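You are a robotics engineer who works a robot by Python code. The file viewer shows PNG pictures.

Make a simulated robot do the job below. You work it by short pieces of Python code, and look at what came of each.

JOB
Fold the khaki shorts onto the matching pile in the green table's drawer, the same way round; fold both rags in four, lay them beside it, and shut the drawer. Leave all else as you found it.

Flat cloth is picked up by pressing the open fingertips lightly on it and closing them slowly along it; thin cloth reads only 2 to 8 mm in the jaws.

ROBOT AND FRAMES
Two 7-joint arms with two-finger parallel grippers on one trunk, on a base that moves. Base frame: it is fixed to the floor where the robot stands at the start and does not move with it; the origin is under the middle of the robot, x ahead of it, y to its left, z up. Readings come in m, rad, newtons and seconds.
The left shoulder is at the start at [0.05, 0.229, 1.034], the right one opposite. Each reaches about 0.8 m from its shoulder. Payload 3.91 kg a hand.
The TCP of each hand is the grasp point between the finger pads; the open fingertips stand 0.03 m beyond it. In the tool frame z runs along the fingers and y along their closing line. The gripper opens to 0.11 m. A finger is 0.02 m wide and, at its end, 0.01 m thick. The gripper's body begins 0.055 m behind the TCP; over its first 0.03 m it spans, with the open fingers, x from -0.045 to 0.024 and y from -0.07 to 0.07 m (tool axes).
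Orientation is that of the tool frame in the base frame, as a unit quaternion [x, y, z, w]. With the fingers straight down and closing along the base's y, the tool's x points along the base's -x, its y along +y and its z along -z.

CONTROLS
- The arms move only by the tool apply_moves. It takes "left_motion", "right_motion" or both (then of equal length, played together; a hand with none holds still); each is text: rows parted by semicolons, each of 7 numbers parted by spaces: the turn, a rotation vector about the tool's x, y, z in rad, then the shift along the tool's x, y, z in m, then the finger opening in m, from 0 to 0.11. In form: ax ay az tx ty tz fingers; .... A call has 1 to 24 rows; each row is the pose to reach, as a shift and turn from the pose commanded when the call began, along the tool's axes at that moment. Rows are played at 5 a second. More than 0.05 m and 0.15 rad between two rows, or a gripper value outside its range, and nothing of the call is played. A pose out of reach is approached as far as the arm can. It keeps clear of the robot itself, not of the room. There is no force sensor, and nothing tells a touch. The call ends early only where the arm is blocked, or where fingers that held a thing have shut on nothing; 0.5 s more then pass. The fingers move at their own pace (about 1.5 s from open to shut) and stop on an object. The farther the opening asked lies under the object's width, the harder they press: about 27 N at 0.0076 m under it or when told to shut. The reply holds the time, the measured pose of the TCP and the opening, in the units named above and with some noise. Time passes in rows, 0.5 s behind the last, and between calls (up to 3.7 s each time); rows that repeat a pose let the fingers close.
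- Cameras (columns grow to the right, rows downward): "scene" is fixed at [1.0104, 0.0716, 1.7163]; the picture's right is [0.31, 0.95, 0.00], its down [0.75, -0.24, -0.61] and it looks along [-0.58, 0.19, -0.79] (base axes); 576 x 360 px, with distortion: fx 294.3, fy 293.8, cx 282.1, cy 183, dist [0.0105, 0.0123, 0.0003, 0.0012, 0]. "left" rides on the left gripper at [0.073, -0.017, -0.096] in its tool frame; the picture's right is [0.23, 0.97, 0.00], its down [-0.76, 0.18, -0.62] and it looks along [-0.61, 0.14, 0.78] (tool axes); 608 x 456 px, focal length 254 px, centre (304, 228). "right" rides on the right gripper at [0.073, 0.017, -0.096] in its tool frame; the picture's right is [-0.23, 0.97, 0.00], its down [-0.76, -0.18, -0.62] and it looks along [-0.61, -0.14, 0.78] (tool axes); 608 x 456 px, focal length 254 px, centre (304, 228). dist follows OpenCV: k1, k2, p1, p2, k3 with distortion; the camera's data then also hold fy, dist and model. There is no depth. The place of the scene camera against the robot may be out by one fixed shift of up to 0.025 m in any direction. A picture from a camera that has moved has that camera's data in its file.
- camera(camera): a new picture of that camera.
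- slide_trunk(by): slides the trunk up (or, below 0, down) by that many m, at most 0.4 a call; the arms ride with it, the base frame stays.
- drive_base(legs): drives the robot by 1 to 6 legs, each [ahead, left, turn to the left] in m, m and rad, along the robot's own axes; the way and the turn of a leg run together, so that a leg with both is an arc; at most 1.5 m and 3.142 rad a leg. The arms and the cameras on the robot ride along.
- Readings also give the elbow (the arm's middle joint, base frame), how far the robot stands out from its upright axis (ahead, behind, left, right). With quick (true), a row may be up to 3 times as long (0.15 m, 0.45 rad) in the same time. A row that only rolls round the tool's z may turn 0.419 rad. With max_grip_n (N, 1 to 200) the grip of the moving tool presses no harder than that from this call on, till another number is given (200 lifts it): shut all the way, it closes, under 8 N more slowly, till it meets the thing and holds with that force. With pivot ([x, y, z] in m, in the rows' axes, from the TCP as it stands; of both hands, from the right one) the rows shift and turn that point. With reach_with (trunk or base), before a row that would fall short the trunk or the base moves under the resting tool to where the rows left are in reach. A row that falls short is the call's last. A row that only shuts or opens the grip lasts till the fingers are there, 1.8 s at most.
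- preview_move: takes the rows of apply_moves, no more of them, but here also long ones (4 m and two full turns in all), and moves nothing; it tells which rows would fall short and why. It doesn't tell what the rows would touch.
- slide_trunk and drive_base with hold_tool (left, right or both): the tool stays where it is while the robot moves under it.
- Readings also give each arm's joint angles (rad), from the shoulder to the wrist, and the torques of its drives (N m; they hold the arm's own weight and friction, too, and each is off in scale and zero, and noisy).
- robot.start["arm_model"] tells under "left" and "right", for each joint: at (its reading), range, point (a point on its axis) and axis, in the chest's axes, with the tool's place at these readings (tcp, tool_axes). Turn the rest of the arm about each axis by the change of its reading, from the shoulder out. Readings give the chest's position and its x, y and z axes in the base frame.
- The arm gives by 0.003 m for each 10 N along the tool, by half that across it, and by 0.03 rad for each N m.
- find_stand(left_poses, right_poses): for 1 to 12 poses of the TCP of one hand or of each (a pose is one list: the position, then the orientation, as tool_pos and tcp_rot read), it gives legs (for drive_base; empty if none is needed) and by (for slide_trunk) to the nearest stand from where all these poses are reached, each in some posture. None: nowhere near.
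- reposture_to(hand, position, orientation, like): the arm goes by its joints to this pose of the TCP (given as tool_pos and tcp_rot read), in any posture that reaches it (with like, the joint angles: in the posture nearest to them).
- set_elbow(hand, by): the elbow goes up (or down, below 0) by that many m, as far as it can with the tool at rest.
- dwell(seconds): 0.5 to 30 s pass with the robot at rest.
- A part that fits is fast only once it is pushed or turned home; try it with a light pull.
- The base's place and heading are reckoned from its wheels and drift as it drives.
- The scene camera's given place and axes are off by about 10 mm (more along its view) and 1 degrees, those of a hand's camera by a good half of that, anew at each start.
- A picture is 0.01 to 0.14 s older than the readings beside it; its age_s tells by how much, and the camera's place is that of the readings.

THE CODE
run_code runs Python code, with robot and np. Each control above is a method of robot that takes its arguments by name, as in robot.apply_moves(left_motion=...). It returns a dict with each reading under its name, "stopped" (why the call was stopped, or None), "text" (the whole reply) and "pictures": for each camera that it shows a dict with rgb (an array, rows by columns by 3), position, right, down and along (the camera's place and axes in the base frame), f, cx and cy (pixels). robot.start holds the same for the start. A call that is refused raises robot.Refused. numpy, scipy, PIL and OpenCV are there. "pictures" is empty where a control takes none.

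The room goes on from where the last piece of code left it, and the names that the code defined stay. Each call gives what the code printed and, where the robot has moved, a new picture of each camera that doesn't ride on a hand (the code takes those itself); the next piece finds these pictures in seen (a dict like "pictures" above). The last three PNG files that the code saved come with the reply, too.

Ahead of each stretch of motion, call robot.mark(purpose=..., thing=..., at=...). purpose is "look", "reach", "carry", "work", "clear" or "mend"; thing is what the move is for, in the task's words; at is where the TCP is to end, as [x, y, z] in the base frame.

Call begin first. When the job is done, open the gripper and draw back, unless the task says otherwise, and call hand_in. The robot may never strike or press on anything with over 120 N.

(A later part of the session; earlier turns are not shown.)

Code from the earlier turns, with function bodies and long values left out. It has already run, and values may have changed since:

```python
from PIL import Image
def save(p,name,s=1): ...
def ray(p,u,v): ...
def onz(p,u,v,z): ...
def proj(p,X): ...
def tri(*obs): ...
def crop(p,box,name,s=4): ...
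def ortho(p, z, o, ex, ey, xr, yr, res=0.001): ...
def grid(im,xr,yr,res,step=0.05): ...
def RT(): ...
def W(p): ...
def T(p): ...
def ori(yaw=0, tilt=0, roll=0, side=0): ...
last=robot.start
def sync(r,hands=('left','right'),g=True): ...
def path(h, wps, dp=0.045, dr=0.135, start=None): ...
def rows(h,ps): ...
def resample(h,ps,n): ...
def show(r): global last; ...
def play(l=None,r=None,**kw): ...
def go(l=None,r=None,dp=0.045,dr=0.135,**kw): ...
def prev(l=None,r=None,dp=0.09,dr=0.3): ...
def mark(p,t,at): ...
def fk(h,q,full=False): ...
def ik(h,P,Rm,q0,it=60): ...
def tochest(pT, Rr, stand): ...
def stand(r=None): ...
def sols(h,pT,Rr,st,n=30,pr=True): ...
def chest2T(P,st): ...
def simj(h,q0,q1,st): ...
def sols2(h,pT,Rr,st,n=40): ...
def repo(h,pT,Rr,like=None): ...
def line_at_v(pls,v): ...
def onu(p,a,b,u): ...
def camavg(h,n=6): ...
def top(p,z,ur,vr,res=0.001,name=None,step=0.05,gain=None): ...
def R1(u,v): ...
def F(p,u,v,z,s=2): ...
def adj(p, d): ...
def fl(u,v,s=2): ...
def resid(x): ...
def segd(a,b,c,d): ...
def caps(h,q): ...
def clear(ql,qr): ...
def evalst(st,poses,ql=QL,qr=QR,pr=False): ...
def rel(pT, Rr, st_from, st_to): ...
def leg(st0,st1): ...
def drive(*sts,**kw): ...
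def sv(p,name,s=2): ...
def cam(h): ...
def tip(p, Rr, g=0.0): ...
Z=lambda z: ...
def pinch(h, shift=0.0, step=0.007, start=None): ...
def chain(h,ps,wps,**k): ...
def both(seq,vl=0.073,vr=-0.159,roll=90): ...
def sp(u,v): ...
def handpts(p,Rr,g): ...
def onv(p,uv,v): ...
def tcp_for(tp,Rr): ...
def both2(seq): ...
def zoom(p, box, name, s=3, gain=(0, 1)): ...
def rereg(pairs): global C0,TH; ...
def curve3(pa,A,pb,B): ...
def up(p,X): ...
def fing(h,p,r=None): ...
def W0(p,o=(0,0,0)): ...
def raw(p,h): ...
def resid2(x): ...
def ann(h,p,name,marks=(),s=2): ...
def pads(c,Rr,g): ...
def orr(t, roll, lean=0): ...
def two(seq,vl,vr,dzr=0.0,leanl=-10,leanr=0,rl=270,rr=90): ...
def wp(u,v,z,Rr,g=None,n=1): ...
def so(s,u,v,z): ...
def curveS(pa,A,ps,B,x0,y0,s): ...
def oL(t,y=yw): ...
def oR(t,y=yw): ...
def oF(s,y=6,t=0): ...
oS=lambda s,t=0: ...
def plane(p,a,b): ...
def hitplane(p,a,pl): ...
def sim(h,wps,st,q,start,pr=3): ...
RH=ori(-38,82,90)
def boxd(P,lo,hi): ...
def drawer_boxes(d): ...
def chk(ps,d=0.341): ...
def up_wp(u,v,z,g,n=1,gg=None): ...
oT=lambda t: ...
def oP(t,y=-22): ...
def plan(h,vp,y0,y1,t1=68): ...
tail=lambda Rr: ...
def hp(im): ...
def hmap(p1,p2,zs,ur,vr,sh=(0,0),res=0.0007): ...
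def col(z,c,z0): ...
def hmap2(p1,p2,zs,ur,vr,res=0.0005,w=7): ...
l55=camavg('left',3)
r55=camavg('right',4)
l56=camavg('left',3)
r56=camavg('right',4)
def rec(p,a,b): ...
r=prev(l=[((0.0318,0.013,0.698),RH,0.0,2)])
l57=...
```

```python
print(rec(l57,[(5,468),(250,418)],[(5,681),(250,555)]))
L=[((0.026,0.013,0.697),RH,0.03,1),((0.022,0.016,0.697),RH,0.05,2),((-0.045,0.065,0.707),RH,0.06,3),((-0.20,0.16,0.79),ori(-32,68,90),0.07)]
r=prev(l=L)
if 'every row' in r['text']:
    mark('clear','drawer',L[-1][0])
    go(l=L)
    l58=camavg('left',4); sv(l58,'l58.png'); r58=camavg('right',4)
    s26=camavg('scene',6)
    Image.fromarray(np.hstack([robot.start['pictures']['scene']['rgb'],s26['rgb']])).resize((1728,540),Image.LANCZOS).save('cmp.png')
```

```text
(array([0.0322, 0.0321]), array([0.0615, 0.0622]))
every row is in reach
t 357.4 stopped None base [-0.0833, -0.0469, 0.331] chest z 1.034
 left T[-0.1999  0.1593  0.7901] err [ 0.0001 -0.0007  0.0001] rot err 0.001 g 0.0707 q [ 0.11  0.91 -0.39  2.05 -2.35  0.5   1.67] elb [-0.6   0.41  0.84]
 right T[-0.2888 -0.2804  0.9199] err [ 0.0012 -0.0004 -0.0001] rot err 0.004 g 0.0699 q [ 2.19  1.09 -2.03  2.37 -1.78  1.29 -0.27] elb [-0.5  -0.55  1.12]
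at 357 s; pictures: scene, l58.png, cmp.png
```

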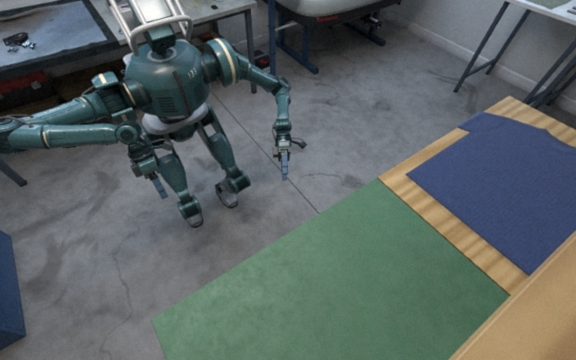

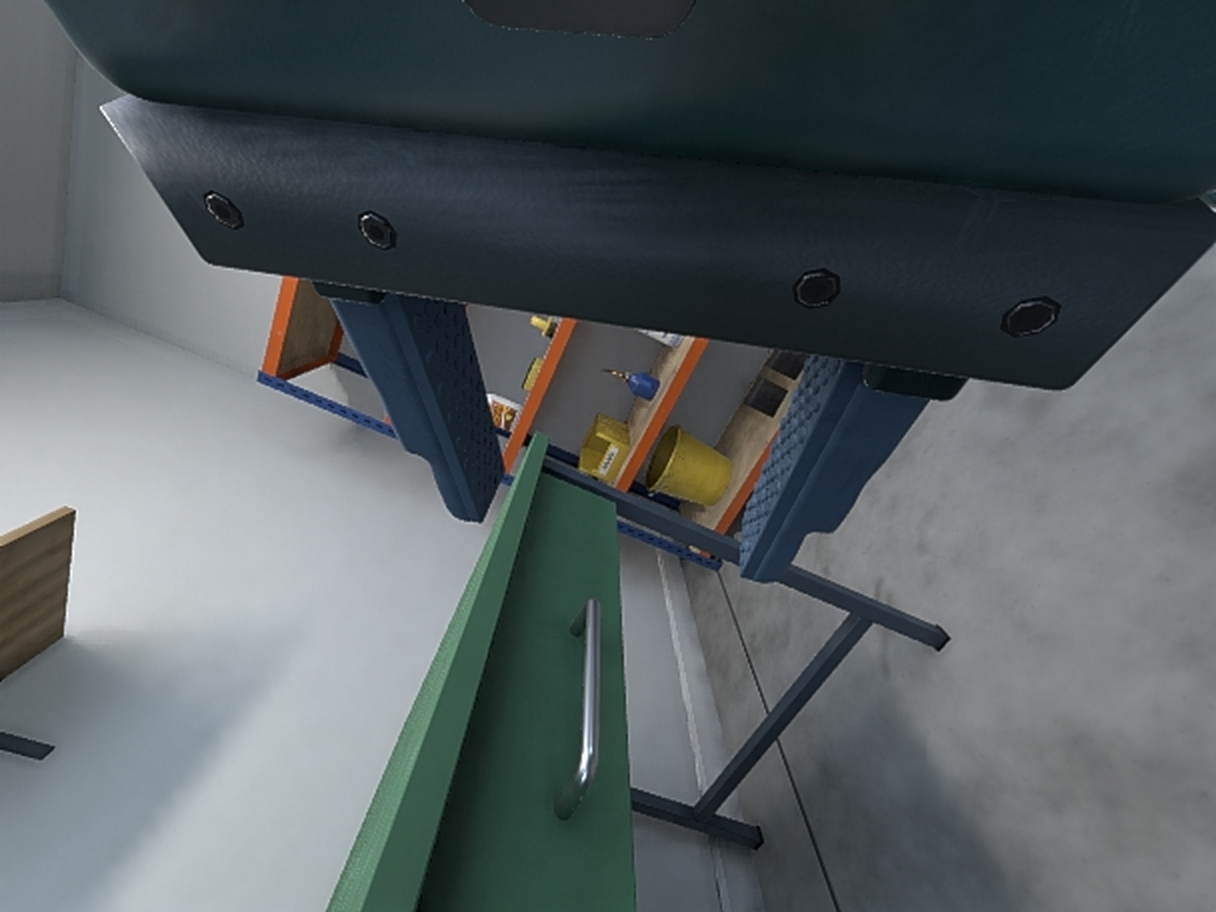

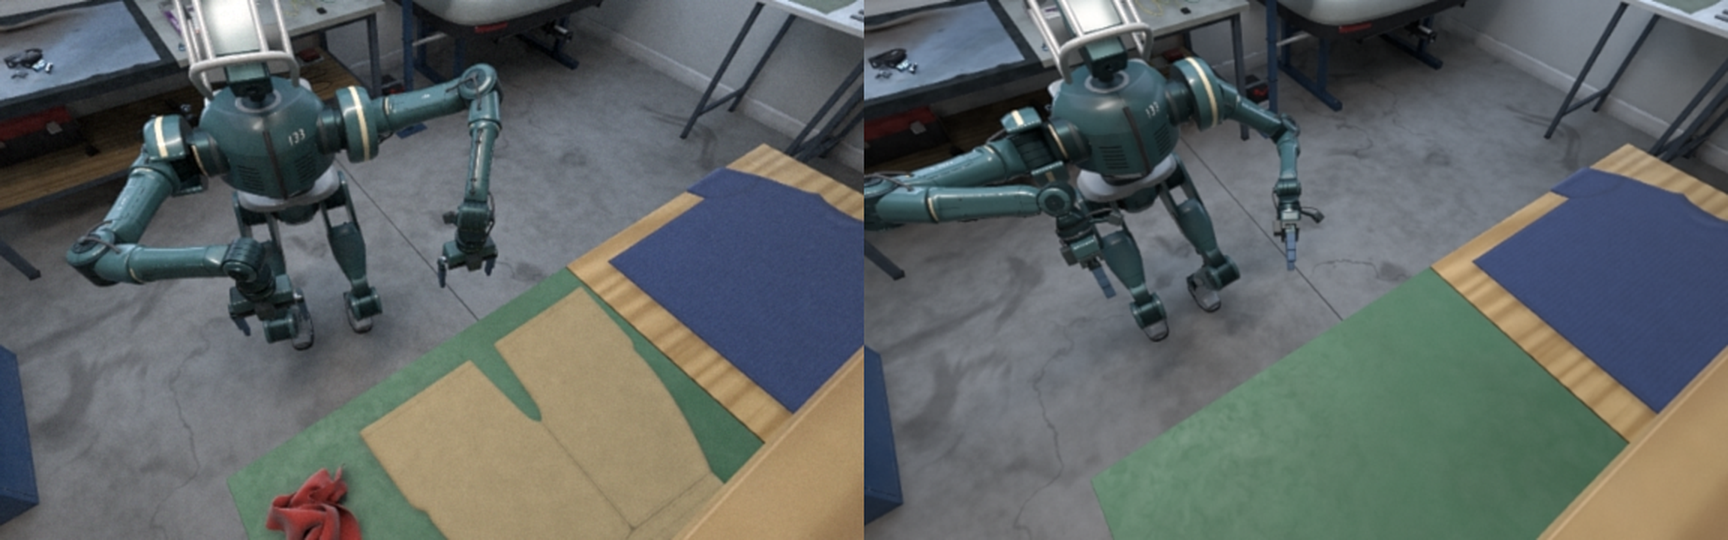

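Request:
hand_in()

```text
Handed in.
```

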